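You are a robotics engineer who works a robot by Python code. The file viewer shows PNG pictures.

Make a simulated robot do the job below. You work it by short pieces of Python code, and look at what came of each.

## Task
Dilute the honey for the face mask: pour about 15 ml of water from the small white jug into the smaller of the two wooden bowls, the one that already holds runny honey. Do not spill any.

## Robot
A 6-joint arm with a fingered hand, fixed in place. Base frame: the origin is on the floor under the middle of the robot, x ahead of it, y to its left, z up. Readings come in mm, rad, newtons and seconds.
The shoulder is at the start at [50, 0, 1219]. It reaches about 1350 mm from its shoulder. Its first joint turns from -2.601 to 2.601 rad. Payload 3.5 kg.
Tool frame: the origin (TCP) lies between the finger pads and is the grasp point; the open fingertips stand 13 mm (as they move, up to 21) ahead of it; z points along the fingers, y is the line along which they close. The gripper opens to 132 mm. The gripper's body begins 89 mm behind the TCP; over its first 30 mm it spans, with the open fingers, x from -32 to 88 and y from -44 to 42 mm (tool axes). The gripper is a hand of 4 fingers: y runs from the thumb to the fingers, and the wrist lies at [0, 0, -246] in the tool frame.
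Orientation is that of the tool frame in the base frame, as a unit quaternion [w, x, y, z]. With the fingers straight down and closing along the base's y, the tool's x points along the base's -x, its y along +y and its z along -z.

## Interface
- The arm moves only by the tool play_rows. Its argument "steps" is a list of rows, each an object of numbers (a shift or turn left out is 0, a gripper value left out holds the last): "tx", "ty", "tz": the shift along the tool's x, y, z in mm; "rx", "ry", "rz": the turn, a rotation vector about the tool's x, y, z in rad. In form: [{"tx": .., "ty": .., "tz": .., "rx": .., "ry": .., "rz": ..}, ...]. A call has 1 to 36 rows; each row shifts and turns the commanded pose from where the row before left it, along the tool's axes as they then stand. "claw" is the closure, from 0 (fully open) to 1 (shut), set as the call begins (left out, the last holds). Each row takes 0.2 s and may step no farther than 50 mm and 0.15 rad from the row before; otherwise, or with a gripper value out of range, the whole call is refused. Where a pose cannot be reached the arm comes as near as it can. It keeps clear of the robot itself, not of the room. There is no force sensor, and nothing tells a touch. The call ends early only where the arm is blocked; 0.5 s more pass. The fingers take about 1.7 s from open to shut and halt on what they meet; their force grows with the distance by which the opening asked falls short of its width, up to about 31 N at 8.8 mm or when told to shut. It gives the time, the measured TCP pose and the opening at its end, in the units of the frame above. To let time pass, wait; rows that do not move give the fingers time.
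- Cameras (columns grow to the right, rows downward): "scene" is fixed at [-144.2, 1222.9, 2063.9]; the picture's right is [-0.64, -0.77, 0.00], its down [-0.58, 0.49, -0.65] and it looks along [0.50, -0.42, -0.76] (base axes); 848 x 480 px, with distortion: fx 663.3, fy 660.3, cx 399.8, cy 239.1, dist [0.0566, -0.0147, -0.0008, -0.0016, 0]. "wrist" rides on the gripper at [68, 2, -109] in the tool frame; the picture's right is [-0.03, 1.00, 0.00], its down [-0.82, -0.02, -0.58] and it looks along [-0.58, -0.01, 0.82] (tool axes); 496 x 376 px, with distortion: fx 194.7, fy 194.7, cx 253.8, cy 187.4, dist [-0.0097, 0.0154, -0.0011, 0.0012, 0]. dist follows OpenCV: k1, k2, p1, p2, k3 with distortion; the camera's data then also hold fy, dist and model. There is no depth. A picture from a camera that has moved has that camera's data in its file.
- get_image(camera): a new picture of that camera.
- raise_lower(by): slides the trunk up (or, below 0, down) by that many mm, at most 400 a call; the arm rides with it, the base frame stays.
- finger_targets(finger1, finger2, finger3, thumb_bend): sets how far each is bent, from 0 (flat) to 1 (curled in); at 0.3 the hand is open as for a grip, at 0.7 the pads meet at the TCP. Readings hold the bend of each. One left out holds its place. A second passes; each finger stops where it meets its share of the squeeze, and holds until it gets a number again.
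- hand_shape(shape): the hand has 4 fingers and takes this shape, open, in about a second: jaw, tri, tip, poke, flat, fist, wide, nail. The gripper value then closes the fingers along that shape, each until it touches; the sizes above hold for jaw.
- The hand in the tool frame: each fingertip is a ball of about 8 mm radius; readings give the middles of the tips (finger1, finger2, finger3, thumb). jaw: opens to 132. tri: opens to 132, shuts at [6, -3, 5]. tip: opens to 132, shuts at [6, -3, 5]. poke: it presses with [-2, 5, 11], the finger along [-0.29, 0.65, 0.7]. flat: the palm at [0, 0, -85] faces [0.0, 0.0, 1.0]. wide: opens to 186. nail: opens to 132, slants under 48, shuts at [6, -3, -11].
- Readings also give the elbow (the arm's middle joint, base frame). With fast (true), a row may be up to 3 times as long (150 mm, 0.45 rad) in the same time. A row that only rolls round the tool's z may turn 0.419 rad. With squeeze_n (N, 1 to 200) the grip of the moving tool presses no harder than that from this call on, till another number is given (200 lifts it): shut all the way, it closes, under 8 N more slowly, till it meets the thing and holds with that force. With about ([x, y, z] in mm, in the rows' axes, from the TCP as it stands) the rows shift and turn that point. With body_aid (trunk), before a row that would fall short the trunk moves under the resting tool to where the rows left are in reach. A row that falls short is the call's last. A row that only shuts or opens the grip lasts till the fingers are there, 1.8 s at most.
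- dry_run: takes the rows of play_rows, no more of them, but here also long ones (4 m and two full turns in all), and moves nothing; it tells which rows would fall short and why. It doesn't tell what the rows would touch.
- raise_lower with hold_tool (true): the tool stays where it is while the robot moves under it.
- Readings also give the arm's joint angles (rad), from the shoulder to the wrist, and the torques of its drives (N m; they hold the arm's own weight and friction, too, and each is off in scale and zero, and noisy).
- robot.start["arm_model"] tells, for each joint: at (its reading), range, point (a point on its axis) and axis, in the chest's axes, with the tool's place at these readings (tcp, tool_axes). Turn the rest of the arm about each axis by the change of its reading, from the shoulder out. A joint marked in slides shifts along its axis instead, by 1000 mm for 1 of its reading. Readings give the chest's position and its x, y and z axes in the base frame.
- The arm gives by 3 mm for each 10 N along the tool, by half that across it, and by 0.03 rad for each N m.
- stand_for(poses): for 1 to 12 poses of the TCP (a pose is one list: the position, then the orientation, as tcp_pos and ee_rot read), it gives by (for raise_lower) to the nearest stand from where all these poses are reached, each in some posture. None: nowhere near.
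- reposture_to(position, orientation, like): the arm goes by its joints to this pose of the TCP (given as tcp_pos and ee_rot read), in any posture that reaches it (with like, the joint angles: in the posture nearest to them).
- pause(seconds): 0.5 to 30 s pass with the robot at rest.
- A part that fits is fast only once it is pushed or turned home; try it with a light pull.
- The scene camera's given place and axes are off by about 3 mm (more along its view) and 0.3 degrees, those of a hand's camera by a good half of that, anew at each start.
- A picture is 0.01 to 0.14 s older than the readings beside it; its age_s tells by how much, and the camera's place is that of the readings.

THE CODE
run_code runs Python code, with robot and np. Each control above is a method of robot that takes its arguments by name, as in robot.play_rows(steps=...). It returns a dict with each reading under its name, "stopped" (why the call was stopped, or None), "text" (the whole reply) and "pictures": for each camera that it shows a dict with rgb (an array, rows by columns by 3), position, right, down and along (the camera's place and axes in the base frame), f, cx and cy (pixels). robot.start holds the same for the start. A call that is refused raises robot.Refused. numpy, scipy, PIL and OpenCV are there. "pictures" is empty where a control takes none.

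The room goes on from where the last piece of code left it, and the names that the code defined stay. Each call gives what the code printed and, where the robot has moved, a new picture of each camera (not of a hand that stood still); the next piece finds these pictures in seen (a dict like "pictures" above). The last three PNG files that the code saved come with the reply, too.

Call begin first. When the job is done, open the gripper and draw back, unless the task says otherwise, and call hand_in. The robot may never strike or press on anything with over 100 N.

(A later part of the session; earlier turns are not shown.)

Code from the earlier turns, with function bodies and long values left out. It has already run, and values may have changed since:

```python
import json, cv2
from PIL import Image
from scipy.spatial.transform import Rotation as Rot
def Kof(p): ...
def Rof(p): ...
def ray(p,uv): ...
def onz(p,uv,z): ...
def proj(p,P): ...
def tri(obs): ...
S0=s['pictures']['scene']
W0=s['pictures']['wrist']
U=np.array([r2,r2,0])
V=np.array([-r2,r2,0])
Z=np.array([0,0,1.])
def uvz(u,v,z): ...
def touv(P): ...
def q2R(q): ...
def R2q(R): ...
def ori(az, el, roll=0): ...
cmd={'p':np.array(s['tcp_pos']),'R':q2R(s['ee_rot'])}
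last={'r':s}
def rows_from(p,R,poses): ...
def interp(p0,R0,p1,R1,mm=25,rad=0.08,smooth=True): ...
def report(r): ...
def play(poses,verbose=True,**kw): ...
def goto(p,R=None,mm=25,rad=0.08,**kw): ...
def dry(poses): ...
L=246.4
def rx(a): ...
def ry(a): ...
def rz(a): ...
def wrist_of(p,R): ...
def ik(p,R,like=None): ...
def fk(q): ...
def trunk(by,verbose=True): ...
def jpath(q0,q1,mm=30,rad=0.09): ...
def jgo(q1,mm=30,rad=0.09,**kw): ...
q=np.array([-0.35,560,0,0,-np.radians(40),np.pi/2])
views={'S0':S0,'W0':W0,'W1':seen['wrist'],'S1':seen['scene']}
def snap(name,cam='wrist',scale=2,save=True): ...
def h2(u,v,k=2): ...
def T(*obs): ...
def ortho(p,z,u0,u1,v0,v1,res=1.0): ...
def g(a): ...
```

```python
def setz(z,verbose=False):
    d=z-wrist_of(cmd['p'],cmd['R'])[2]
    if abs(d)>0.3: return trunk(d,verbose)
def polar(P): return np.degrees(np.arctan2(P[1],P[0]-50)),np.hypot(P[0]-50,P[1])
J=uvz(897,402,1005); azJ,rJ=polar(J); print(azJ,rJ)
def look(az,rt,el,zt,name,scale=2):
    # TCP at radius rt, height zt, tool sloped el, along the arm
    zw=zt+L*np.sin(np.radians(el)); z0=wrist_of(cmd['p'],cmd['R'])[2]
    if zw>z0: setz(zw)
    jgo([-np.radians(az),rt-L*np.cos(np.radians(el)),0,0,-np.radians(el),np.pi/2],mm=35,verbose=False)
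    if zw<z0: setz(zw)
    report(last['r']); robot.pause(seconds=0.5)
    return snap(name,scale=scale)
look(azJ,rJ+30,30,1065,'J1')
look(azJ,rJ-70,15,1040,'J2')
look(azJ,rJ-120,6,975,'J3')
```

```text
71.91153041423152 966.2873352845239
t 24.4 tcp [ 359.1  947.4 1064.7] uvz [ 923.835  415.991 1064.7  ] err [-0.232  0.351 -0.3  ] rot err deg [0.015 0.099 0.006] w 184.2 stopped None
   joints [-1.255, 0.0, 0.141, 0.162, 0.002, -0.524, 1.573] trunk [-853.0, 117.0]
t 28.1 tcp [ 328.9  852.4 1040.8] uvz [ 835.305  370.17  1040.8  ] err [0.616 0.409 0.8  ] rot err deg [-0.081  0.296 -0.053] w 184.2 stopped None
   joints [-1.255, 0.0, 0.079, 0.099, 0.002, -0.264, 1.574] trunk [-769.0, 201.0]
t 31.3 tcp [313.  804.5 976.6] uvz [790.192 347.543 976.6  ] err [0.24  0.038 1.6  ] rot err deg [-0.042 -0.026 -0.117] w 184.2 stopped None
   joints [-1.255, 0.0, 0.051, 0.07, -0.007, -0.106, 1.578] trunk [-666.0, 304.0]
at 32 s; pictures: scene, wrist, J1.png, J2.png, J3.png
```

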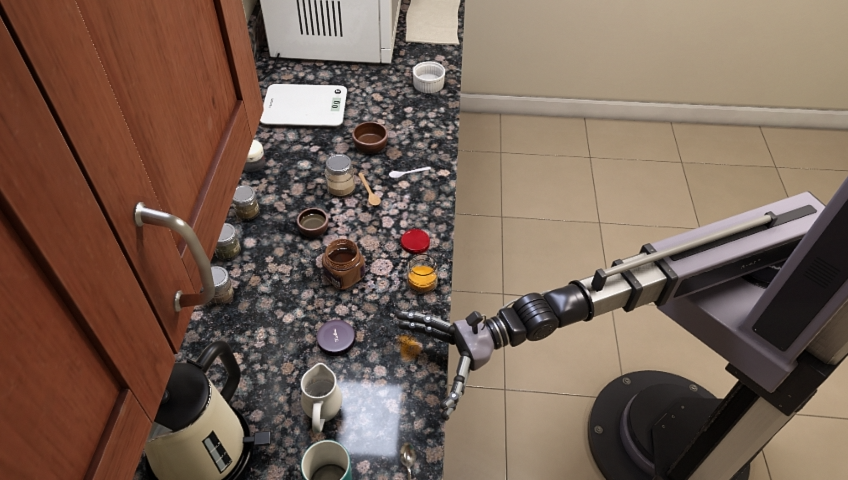

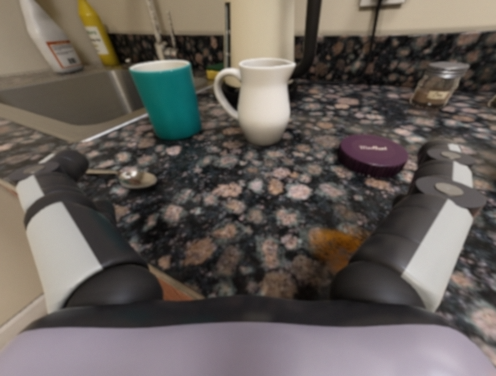

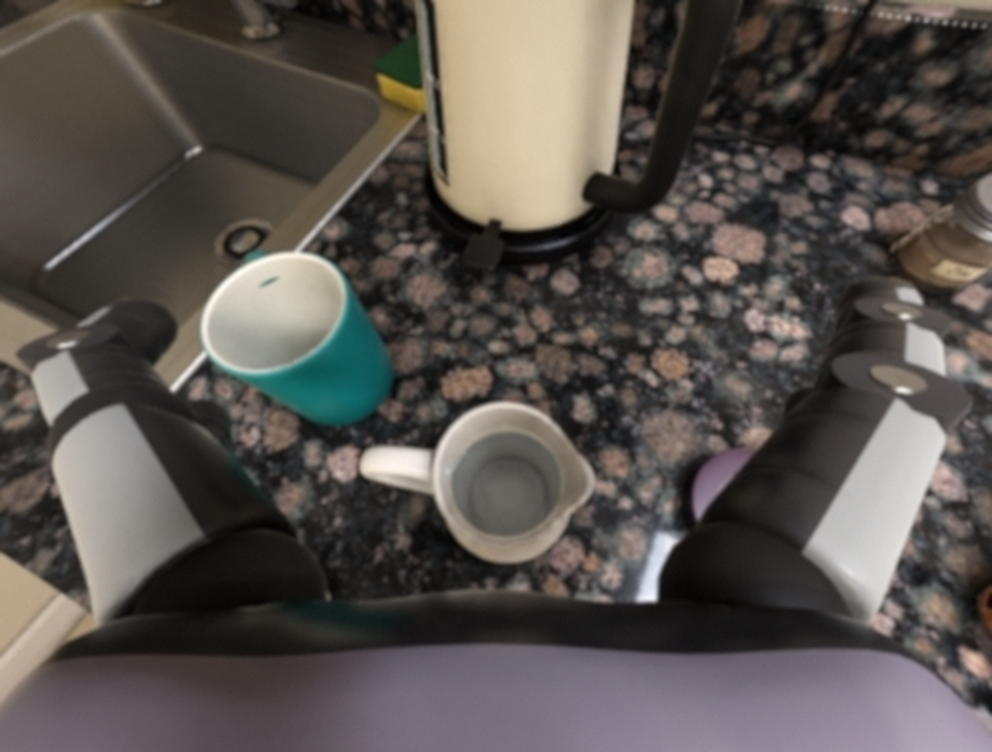

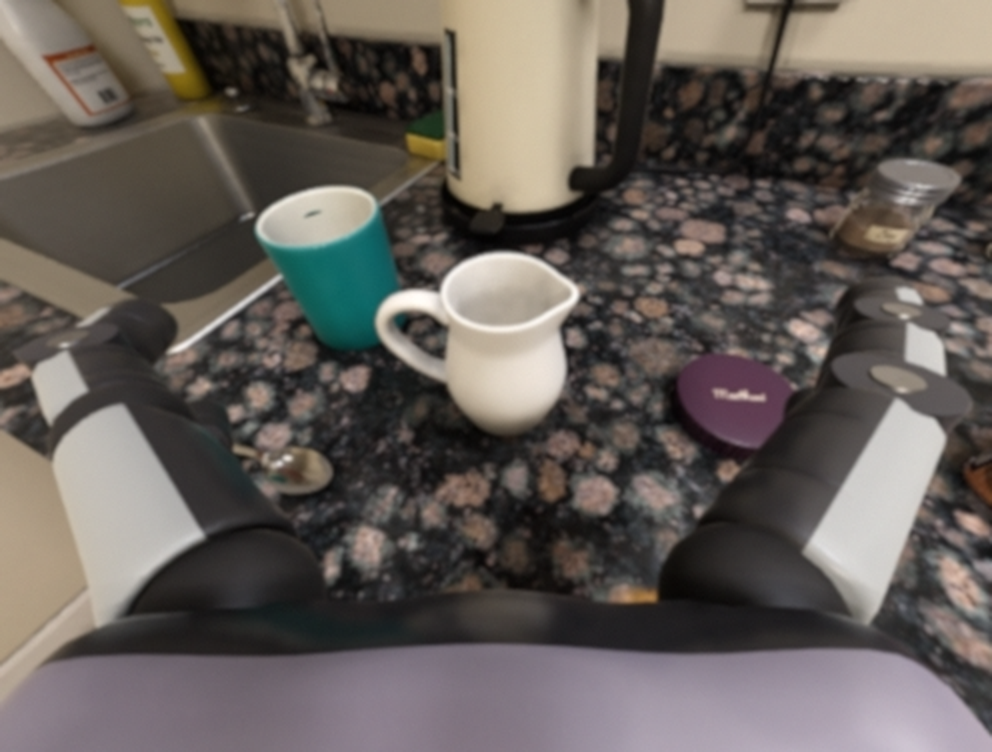

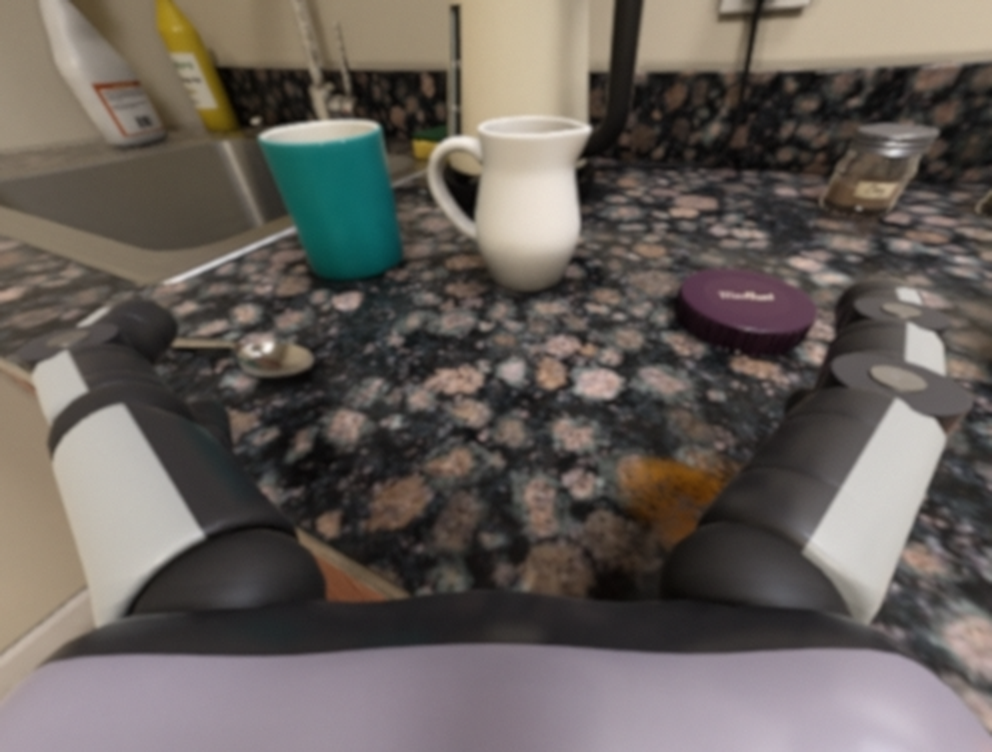

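```python
views['S2']=seen['scene']; views['J3b']=seen['wrist']
for n,uv in [('W4',h2(485,331)),('J1',h2(503,473)),('J2',h2(502,291)),('J3',h2(531,128))]:
    print(n,touv(onz(views[n],uv,1003)),'cam',touv(views[n]['position']))
print('J3 base front',touv(onz(views['J3'],h2(527,292),910)),'J2 base front',touv(onz(views['J2'],h2(506,436),910)))
robot.pause(seconds=2)
snap('S3','scene',save=False); snap('J4',save=False)
a=np.hstack([views[n]['rgb'][320:480,270:440] for n in('S0','S2','S3')])
Image.fromarray(a).resize((a.shape[1]*3,a.shape[0]*3),Image.LANCZOS).save('cmp.png')
print(T(('S3',(318.5,383)),('J4',h2(531,128))))
```

```text
W4 [ 899.85   406.863 1003.   ] cam [ 800.374  335.664 1246.5  ]
J1 [ 896.191  407.641 1003.   ] cam [ 869.458  387.07  1179.9  ]
J2 [ 902.988  410.471 1003.   ] cam [ 756.392  329.582 1134.2  ]
J3 [ 993.788  431.667 1003.   ] cam [ 698.551  299.177 1054.8  ]
J3 base front [932.411 405.823 910.   ] J2 base front [872.527 396.164 910.   ]
(array([ 955.512,  412.716, 1010.678]), array([1.9, 1.9]))
at 36 s; pictures: scene, wrist, cmp.png
```

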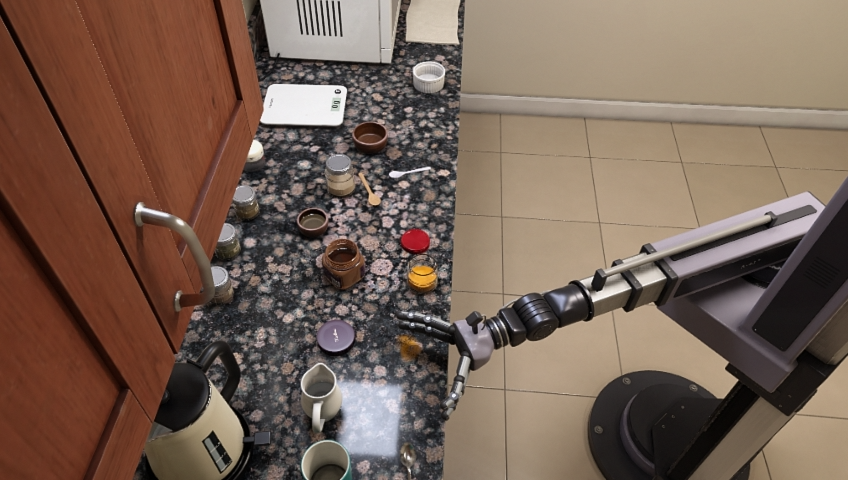

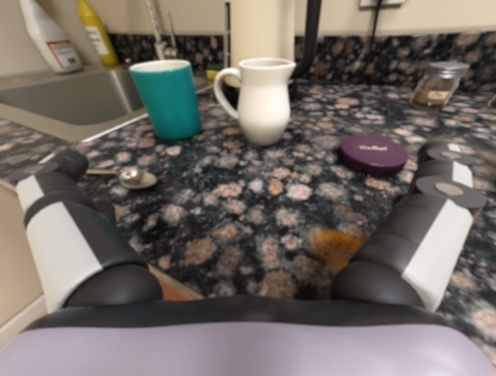

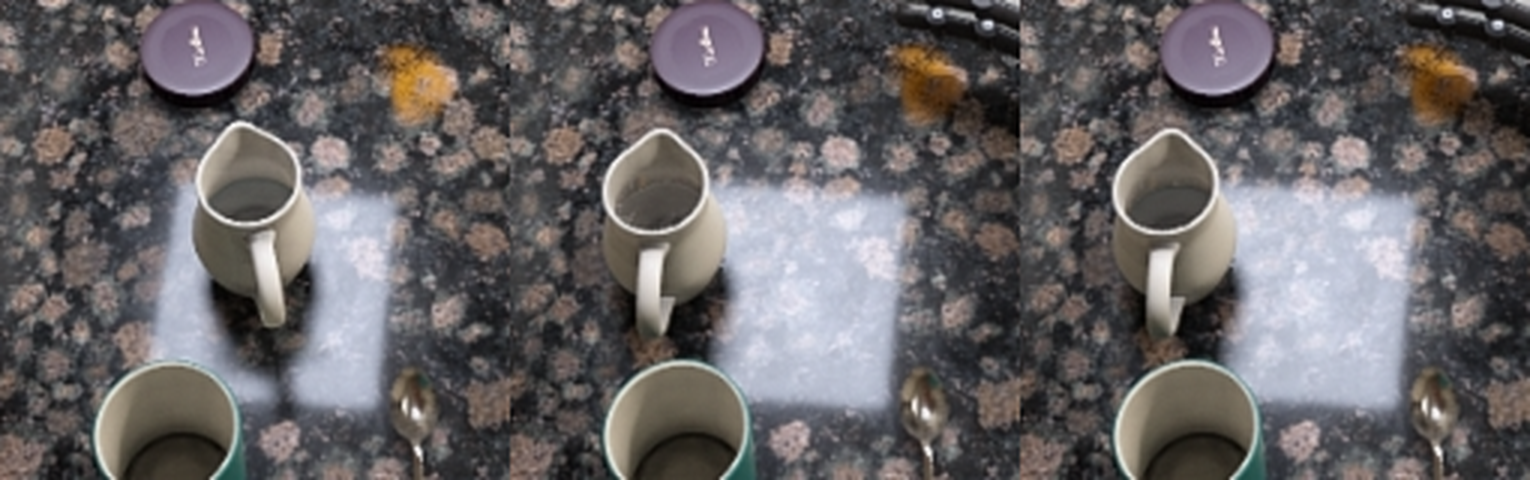

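```python
J=uvz(956,414,1005); azJ,rJ=polar(J); print(azJ,rJ)
look(azJ,rJ-90,6,985,'K1')
look(azJ,rJ-40,15,1055,'K2')
look(azJ,rJ+25,28,1065,'K3')
```

```text
71.01643433672922 1024.4543974524631
t 38.3 tcp [353.8 883.9 985.3] uvz [875.186 374.837 985.3  ] err [-0.175  0.269  0.3  ] rot err deg [ 0.189  0.003 -0.152] w 184.2 stopped None
   joints [-1.239, 0.0, 0.096, 0.115, -0.03, -0.103, 1.6] trunk [-676.0, 294.0]
t 41.6 tcp [ 372.1  931.3 1055.6] uvz [ 921.643  395.414 1055.6  ] err [1.86  0.388 0.6  ] rot err deg [ 0.13   0.256 -0.092] w 184.2 stopped None
   joints [-1.239, 0.0, 0.124, 0.143, -0.007, -0.262, 1.581] trunk [-784.0, 186.0]
t 44.5 tcp [ 393.7  993.8 1065.1] uvz [ 981.111  424.335 1065.1  ] err [2.316 1.423 0.1  ] rot err deg [ 0.078  0.056 -0.252] w 184.2 stopped None
   joints [-1.239, 0.0, 0.168, 0.187, -0.005, -0.489, 1.578] trunk [-846.0, 124.0]
at 45 s; pictures: scene, wrist, K1.png, K2.png, K3.png
```

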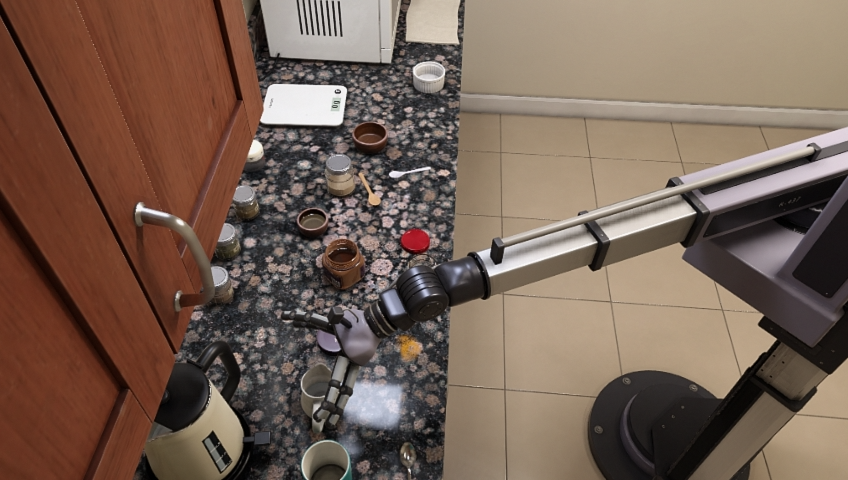

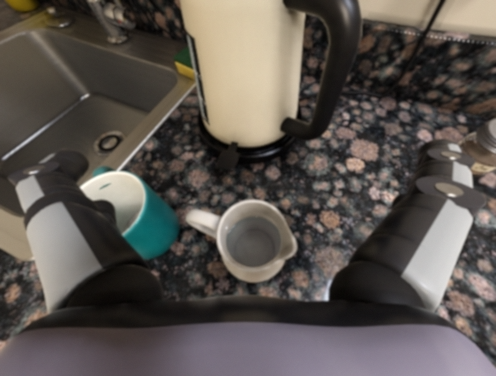

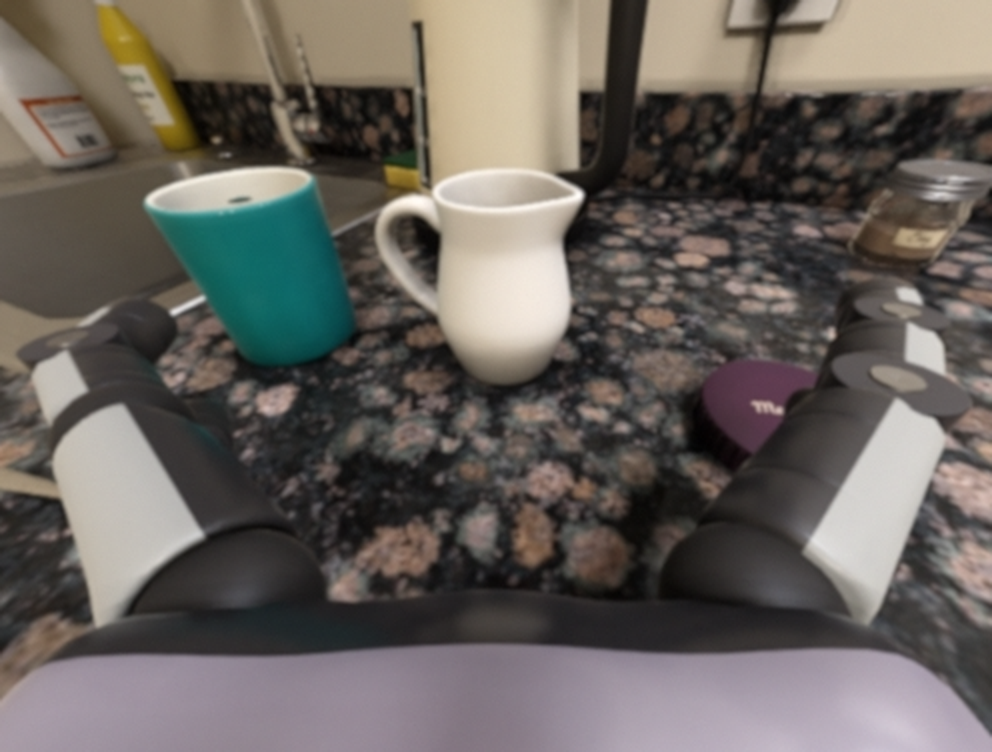

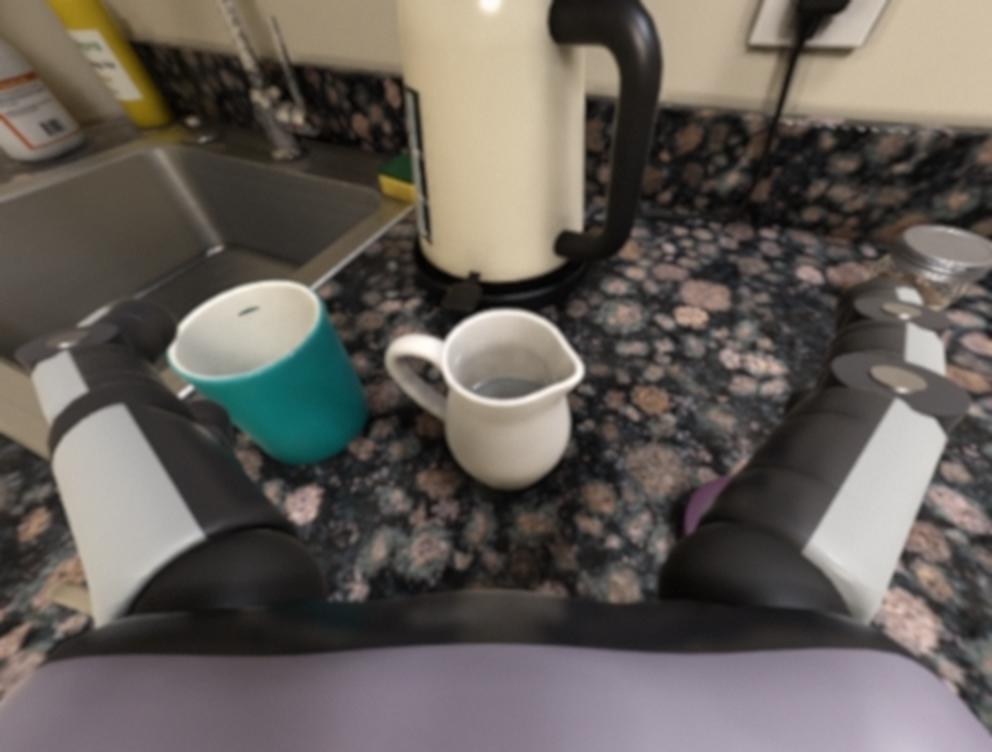

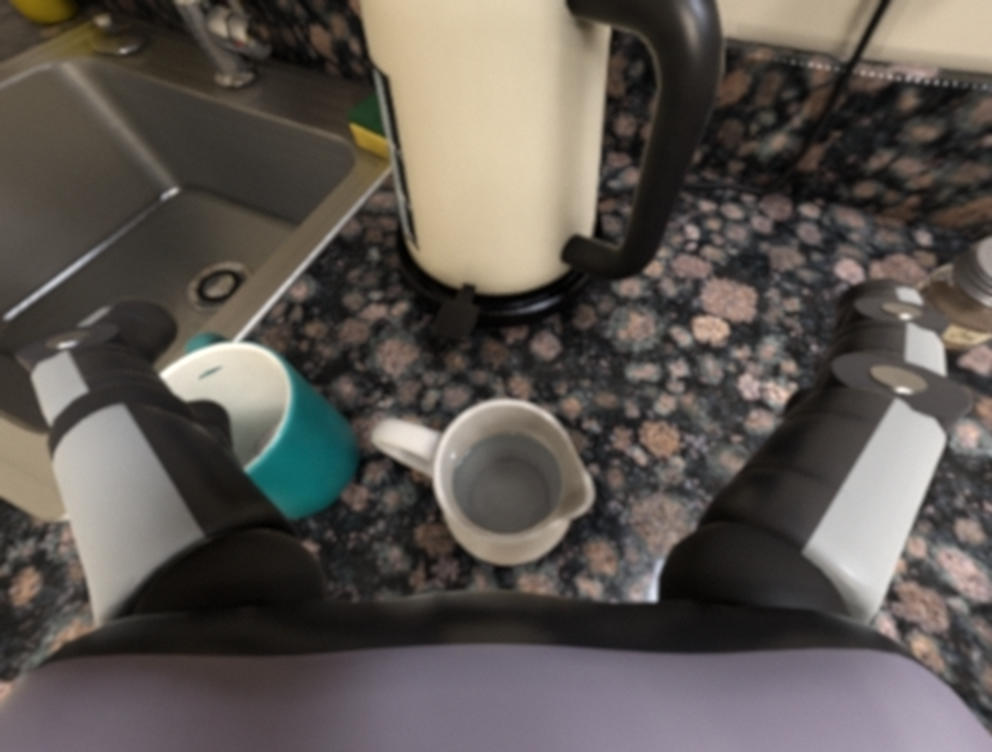

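```python
from PIL import ImageDraw
def crop(n,x0,y0,w,h,k=8,over=None,name=None,gain=1.0,grid=True):
    p=views[n]; a=np.clip(p['rgb'][y0:y0+h,x0:x0+w].astype(float)*gain,0,255).astype(np.uint8)
    im=Image.fromarray(a).resize((a.shape[1]*k,a.shape[0]*k),Image.BICUBIC); d=ImageDraw.Draw(im)
    if grid:
        for x in range((x0+9)//10*10,x0+w,10): X=(x-x0+.5)*k; d.line([X,0,X,8],fill='yellow'); d.text((X+2,8),str(x),fill='yellow')
        for y in range((y0+9)//10*10,y0+h,10): Y=(y-y0+.5)*k; d.line([0,Y,8,Y],fill='yellow'); d.text((10,Y-4),str(y),fill='yellow')
    for P,col in (over or []):
        for x,y in proj(p,P):
            X,Y=(x-x0+.5)*k,(y-y0+.5)*k; d.ellipse([X-1,Y-1,X+1,Y+1],fill=col)
    if name: im.save(name+'.png')
    return im
def cpx(x0,y0,k): return lambda X,Y:(X/k+x0-.5,Y/k+y0-.5)
crop('K1',180,75,125,125,8,name='a');crop('K2',180,135,125,125,8,name='b');crop('K3',180,175,125,125,8,name='c')
```

```text
at 45 s; pictures: a.png, b.png, c.png
```

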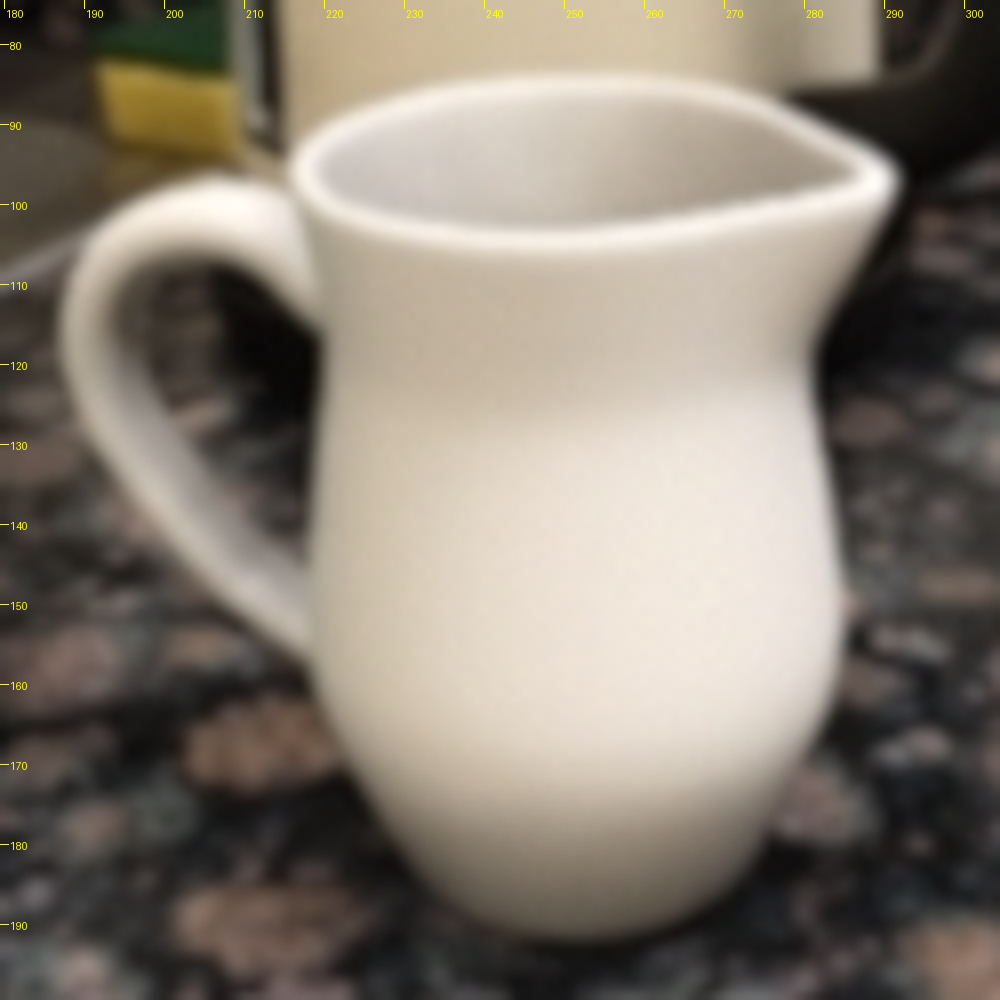

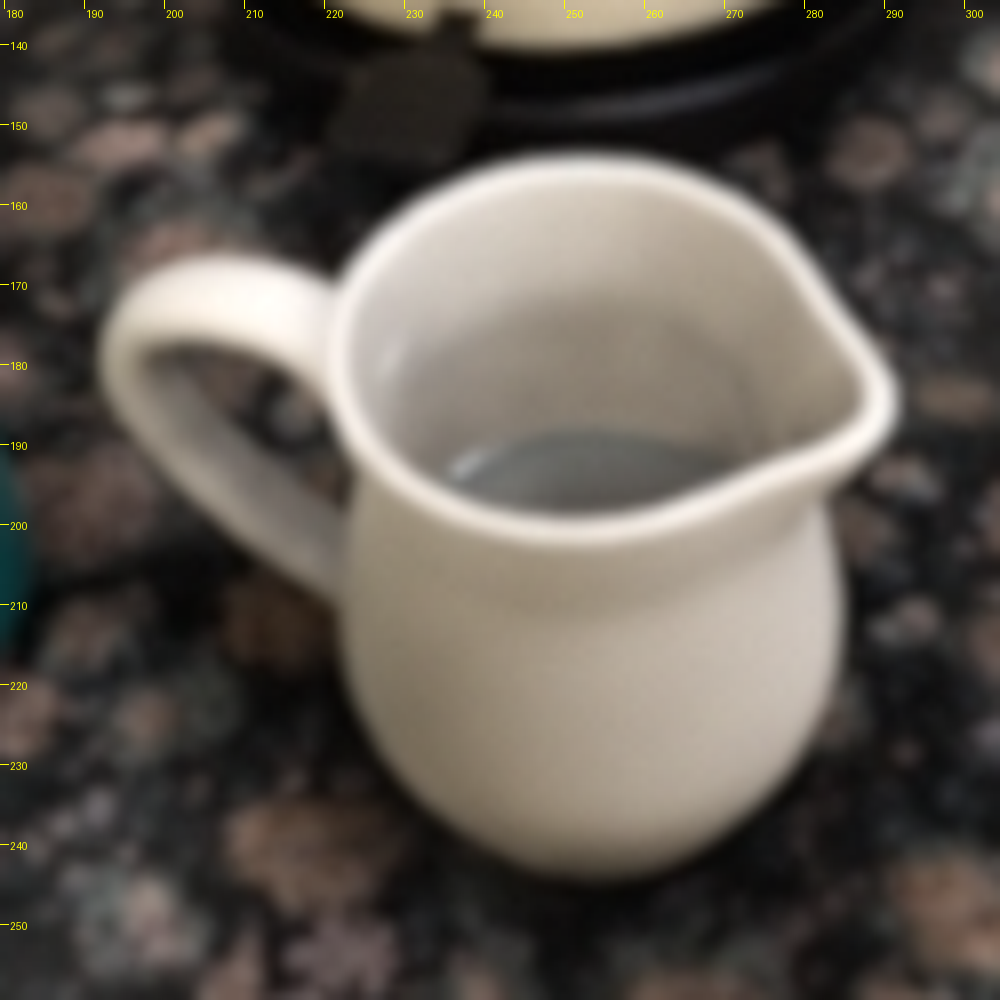

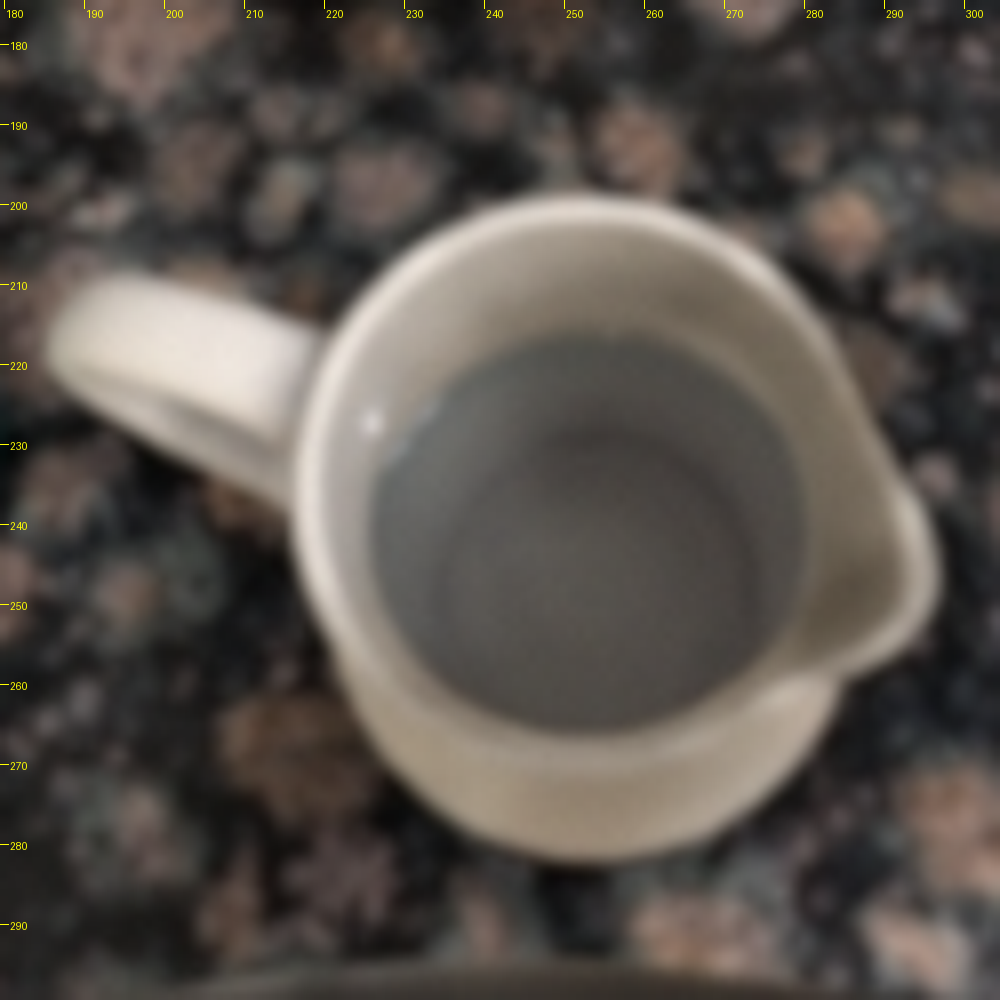

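```python
from scipy.optimize import least_squares
from scipy.interpolate import PchipInterpolator
f1,f2,f3=cpx(180,75,8),cpx(180,135,8),cpx(180,175,8)
rimpts={'K1':[f1(*q) for q in [(302,175),(340,132),(440,97),(560,83),(660,85),(350,218),(450,237),(550,242)]],
 'K2':[f2(*q) for q in [(338,350),(370,255),(450,190),(570,164),(680,178),(375,450),(460,510),(570,532)]],
 'K3':[f3(*q) for q in [(308,480),(335,360),(420,260),(580,207),(700,232),(330,600),(400,690),(500,740),(590,750)]]}
def fitcirc(pts,x0,fix=None):
    def res(x):
        out=[]
        for n,L_ in pts.items():
            p=views[n]; th=np.linspace(0,2*np.pi,721)
            c=proj(p,uvz(x[0],x[1],x[2])+x[3]*np.c_[np.cos(th),np.sin(th),0*th])
            for q in L_: out.append(cv2.pointPolygonTest((c*100).astype(np.float32),(float(q[0]*100),float(q[1]*100)),True)/100)
        if fix:
            for i,v in fix.items(): out.append((x[i]-v)*10)
        return np.array(out)
    o=least_squares(res,x0,diff_step=None,x_scale=1,jac=lambda x:np.array([(res(x+e*.05)-res(x-e*.05))/.1 for e in np.eye(4)]).T)
    return o.x,np.sqrt(np.mean(o.fun**2))
rim,e=fitcirc(rimpts,[956,414,1005,29]); print('rim',rim,e)
print('spout',T(('K1',f1(880,180)),('K2',f2(878,408)),('K3',f3(920,592))))
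wat={'K2':[f2(*q) for q in [(480,455),(530,437),(600,429),(670,438),(730,463)]],'K3':[f3(*q) for q in [(372,520),(400,440),(470,372),(590,333),(700,355),(780,430),(805,520),(790,610),(400,640)]]}
print('water',fitcirc(wat,[956,414,960,29]),fitcirc(wat,[956,414,960,29],{0:rim[0],1:rim[1]}))
C=uvz(rim[0],rim[1],0)
sil={'K1':[f1(*q) for q in [(322,350),(320,400),(314,470),(308,550),(308,660),(325,715),(360,790),(400,860),(450,910),(510,936),(580,942),(660,932),(730,890),(770,820),(805,750),(835,680),(845,610),(838,530),(825,450),(812,380)]],
'K2':[f2(*q) for q in [(350,500),(340,560),(338,630),(358,720),(410,795),(490,855),(590,882),(690,860),(770,795),(825,710),(845,620),(838,540)]],
'K3':[f3(*q) for q in [(345,700),(400,785),(480,840),(590,864),(700,840),(780,785),(830,715)]]}
hk=np.array([0,8,20,32,45,60,75,85,rim[2]-910])
hs=np.linspace(0,hk[-1],200)
def silres(x):
    rr=PchipInterpolator(hk,np.r_[x[2:],rim[3]+1.5])(hs); c=uvz(x[0],x[1],0); out=[]
    for n,L_ in sil.items():
        for q in L_:
            o,d=ray(views[n],q); t=(910+hs-o[2])/d[2]
            P=o[None]+t[:,None]*d
            out.append(np.min(np.linalg.norm((P-c)[:,:2],axis=1)-rr))
    rr_=np.r_[x[2:],rim[3]+1.5]; sl=np.diff(rr_)/np.diff(hk)
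    return np.r_[out,0.7*np.diff(sl),0.5*(x[:2]-rim[:2])]
o=least_squares(silres,np.r_[rim[:2],[24,30,34,36,35,32,28,28]]); print(o.x,hk,np.round(o.fun,1))
prof=PchipInterpolator(hk,np.r_[o.x[2:],rim[3]+1.5])
sp,_=tri([(views['K1'],f1(880,180)),(views['K2'],f2(878,408)),(views['K3'],f3(920,592))])
azS=np.degrees(np.arctan2(*(sp-C)[[1,0]])); print('spout az',azS,np.linalg.norm((sp-C)[:2]))
print('handle',onz(views['K3'],f3(60,320),985)-C, onz(views['K3'],f3(200,345),998)-C)
def onplane(p,uv,P0,n): o,d=ray(p,uv); return o+d*((P0-o)@n)/(d@n)
a=np.radians(azS); F=np.array([np.cos(a),np.sin(a),0]); N=np.cross(Z,F)
for q in [(300,210),(210,180),(100,230),(60,330),(100,470),(200,580),(300,660),(812,370),(850,280),(895,185)]:
    P=onplane(views['K1'],f1(*q),C,N)-C; print(q,round(P@F,1),round(P[2]-910,1))
th=np.linspace(0,2*np.pi,90)
ov=[(C+np.c_[prof(h)*np.cos(th),prof(h)*np.sin(th),910+h+0*th],'red') for h in hk]
a=np.hstack([np.array(crop('K1',180,75,125,125,5,ov)),np.array(crop('K2',180,135,125,125,5,ov)),np.array(crop('K3',180,175,125,125,5,ov))]); Image.fromarray(a).save('fit.png')
```

```text
rim [ 957.248  417.257 1010.678   29.624] 0.48404992147567877
spout (array([ 959.513,  379.436, 1011.115]), array([0.8, 0.8, 0.2]))
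water (array([961.067, 419.384, 949.279,  30.817]), np.float64(0.4854078180621057)) (array([957.282, 417.278, 955.891,  30.552]), np.float64(1.124102262074365))
[956.673 417.339  27.532  30.741  34.424  37.872  37.846  34.436  31.322
  29.502] [  0.      8.     20.     32.     45.     60.     75.     85.    100.678] [-0.  -0.3 -0.1 -0.7  0.3 -0.5  0.5  0.7  0.1 -0.  -0.4  0.3  0.3 -0.4
 -0.3  0.1  0.6  0.1  0.6  0.2 -0.1 -0.1 -0.   0.5 -0.1  0.1 -0.6 -0.2
 -0.7 -0.6 -0.2 -0.3 -0.3  0.2  0.3  0.2  0.3  0.4  0.1 -0.1 -0.  -0.2
 -0.2  0.   0.   0.2 -0.3  0. ]
spout az -41.572481781226 37.88894135070828
handle [-56.064  46.462 985.   ] [-37.491  31.562 998.   ]
(300, 210) -36.8 91.0
(210, 180) -49.9 93.5
(100, 230) -69.6 85.3
(60, 330) -81.0 70.1
(100, 470) -80.0 48.3
(200, 580) -65.3 31.9
(300, 660) -48.9 20.5
(812, 370) 32.5 78.9
(850, 280) 36.2 90.0
(895, 185) 40.4 100.7
at 45 s; pictures: fit.png
```

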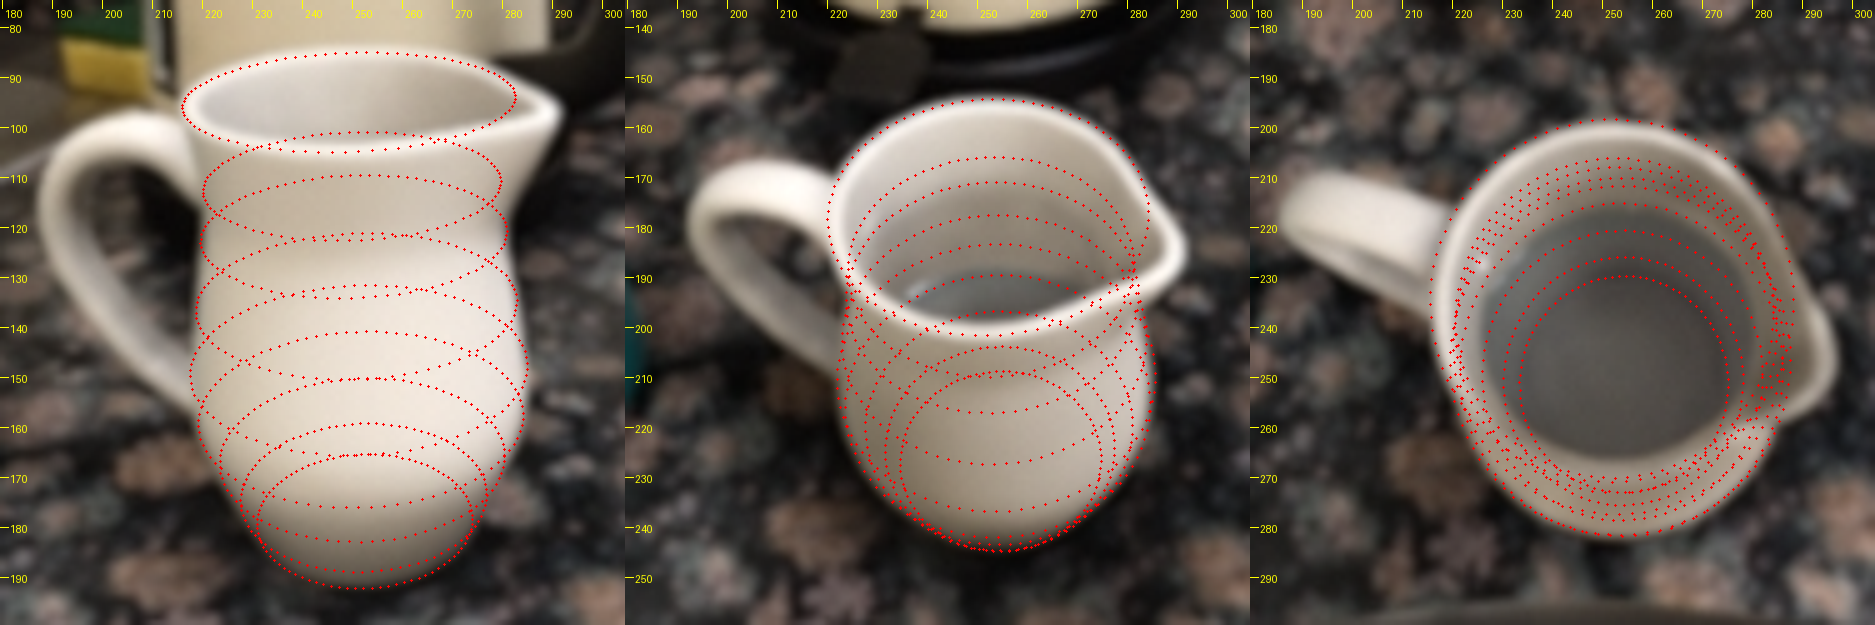

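```python
jugC=C.copy()
B=uvz(1050,-28,946); azB,rB=polar(B); print(azB,rB)
setz(1215)
look(azB,rB+30,28,1060,'B1')
look(azB,rB-10,15,1050,'B2')
for n in('B1','B2'): print(n,proj(views[n],B))
```

```text
45.415339989767546 1014.6713206689595
t 51.9 tcp [ 785.4  743.2 1060.7] uvz [1080.883  -29.84  1060.7  ] err [ 2.08 -0.83  0.7 ] rot err deg [-0.132  0.294  0.316] w 184.2 stopped None
   joints [-0.791, 0.0, 0.166, 0.183, 0.012, -0.494, 1.56] trunk [-841.0, 129.0]
t 54.9 tcp [ 755.2  715.4 1050.1] uvz [1039.871  -28.143 1050.1  ] err [-0.041 -0.141  0.1  ] rot err deg [-0.05   0.221  0.129] w 184.2 stopped None
   joints [-0.791, 0.0, 0.136, 0.152, 0.016, -0.265, 1.557] trunk [-779.0, 191.0]
B1 [[254.691 249.302]]
B2 [[255.271 233.104]]
at 55 s; pictures: scene, wrist, B1.png, B2.png
```

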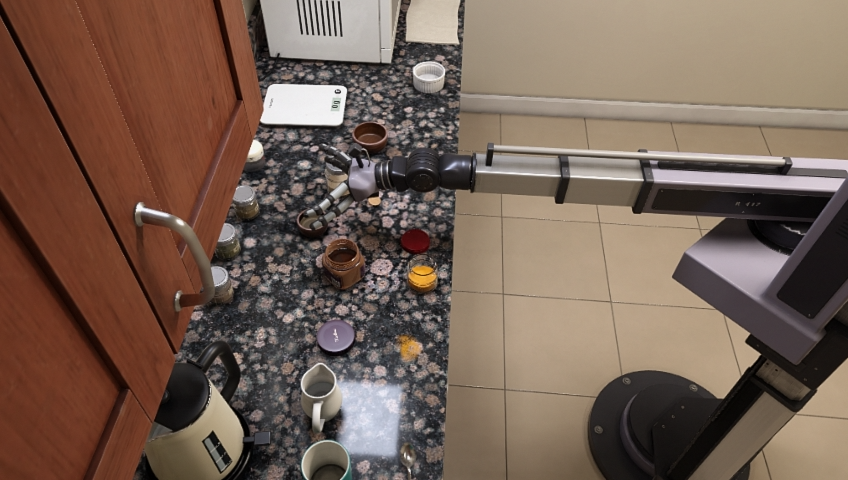

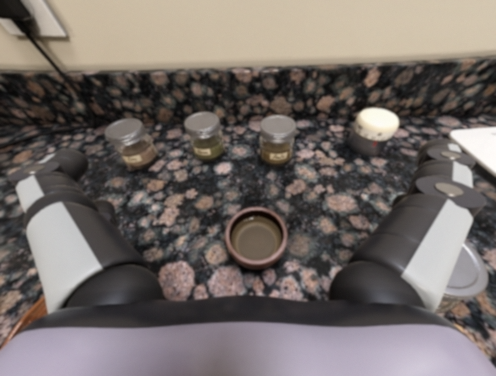

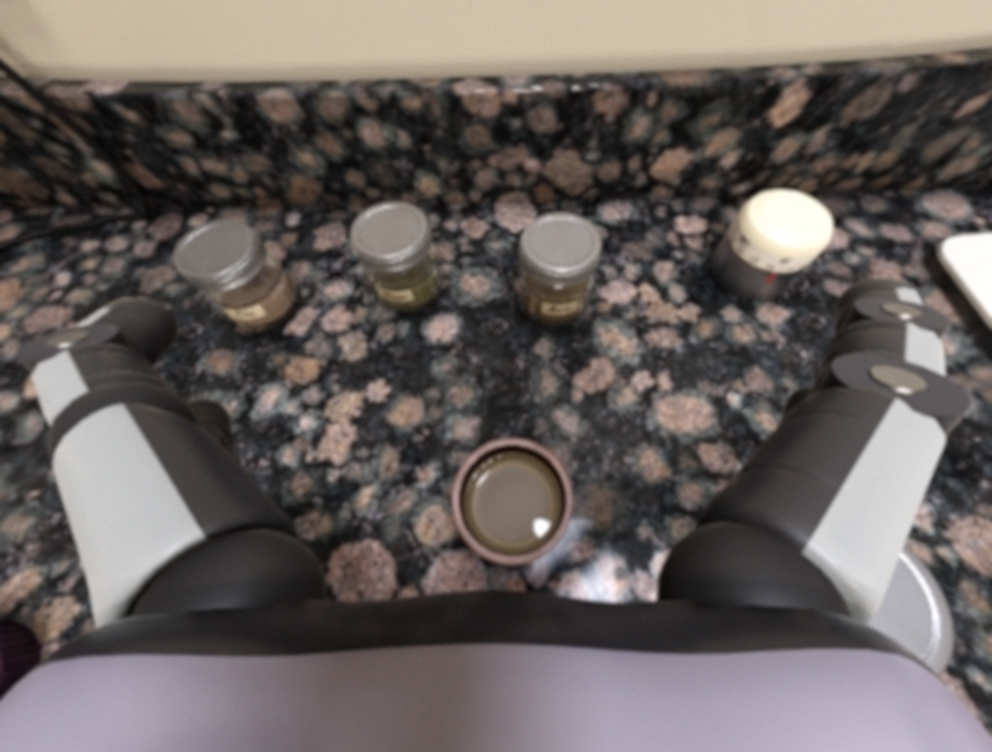

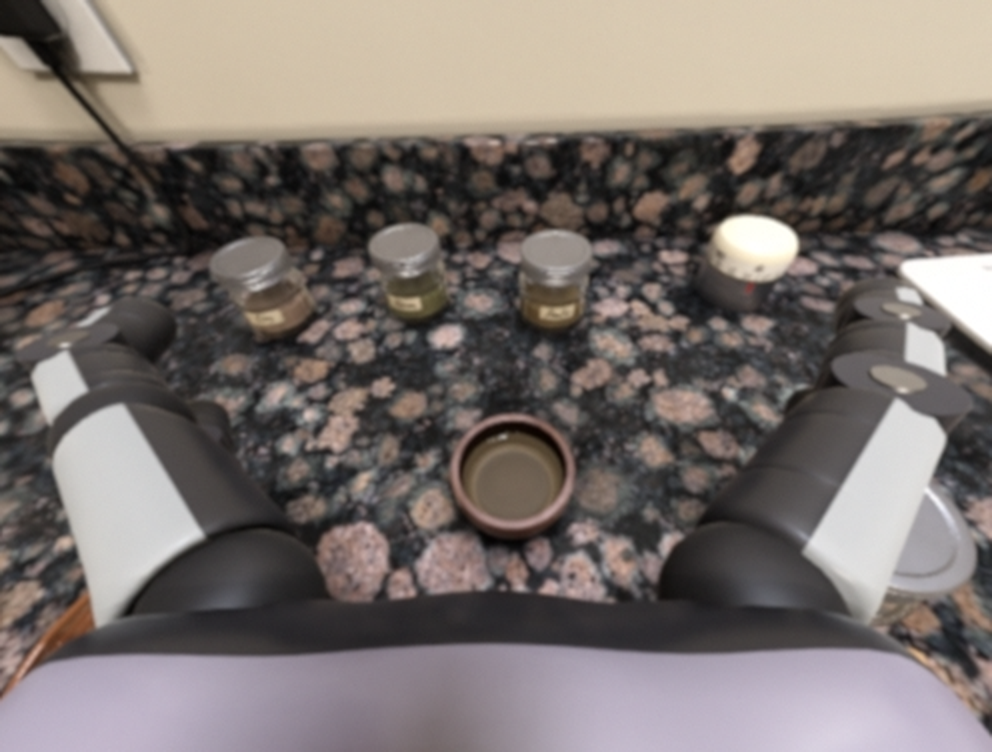

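```python
look(azB,rB-70,8,1050,'B3')
ims=[]
for n in('B1','B2','B3'):
    c=proj(views[n],B)[0]; x0,y0=int(c[0])-40,int(c[1])-38; print(n,x0,y0)
    crop(n,x0,y0,80,80,12,name='c'+n,gain=1.4)
```

```text
t 57.5 tcp [ 714.3  673.4 1049.1] uvz [ 981.252  -28.921 1049.1  ] err [ 1.176  0.592 -0.9  ] rot err deg [-0.05   0.157  0.113] w 184.2 stopped None
   joints [-0.792, 0.0, 0.103, 0.119, 0.024, -0.141, 1.546] trunk [-749.0, 221.0]
B1 214 211
B2 215 195
B3 215 165
at 58 s; pictures: scene, wrist, cB1.png, cB2.png, cB3.png
```

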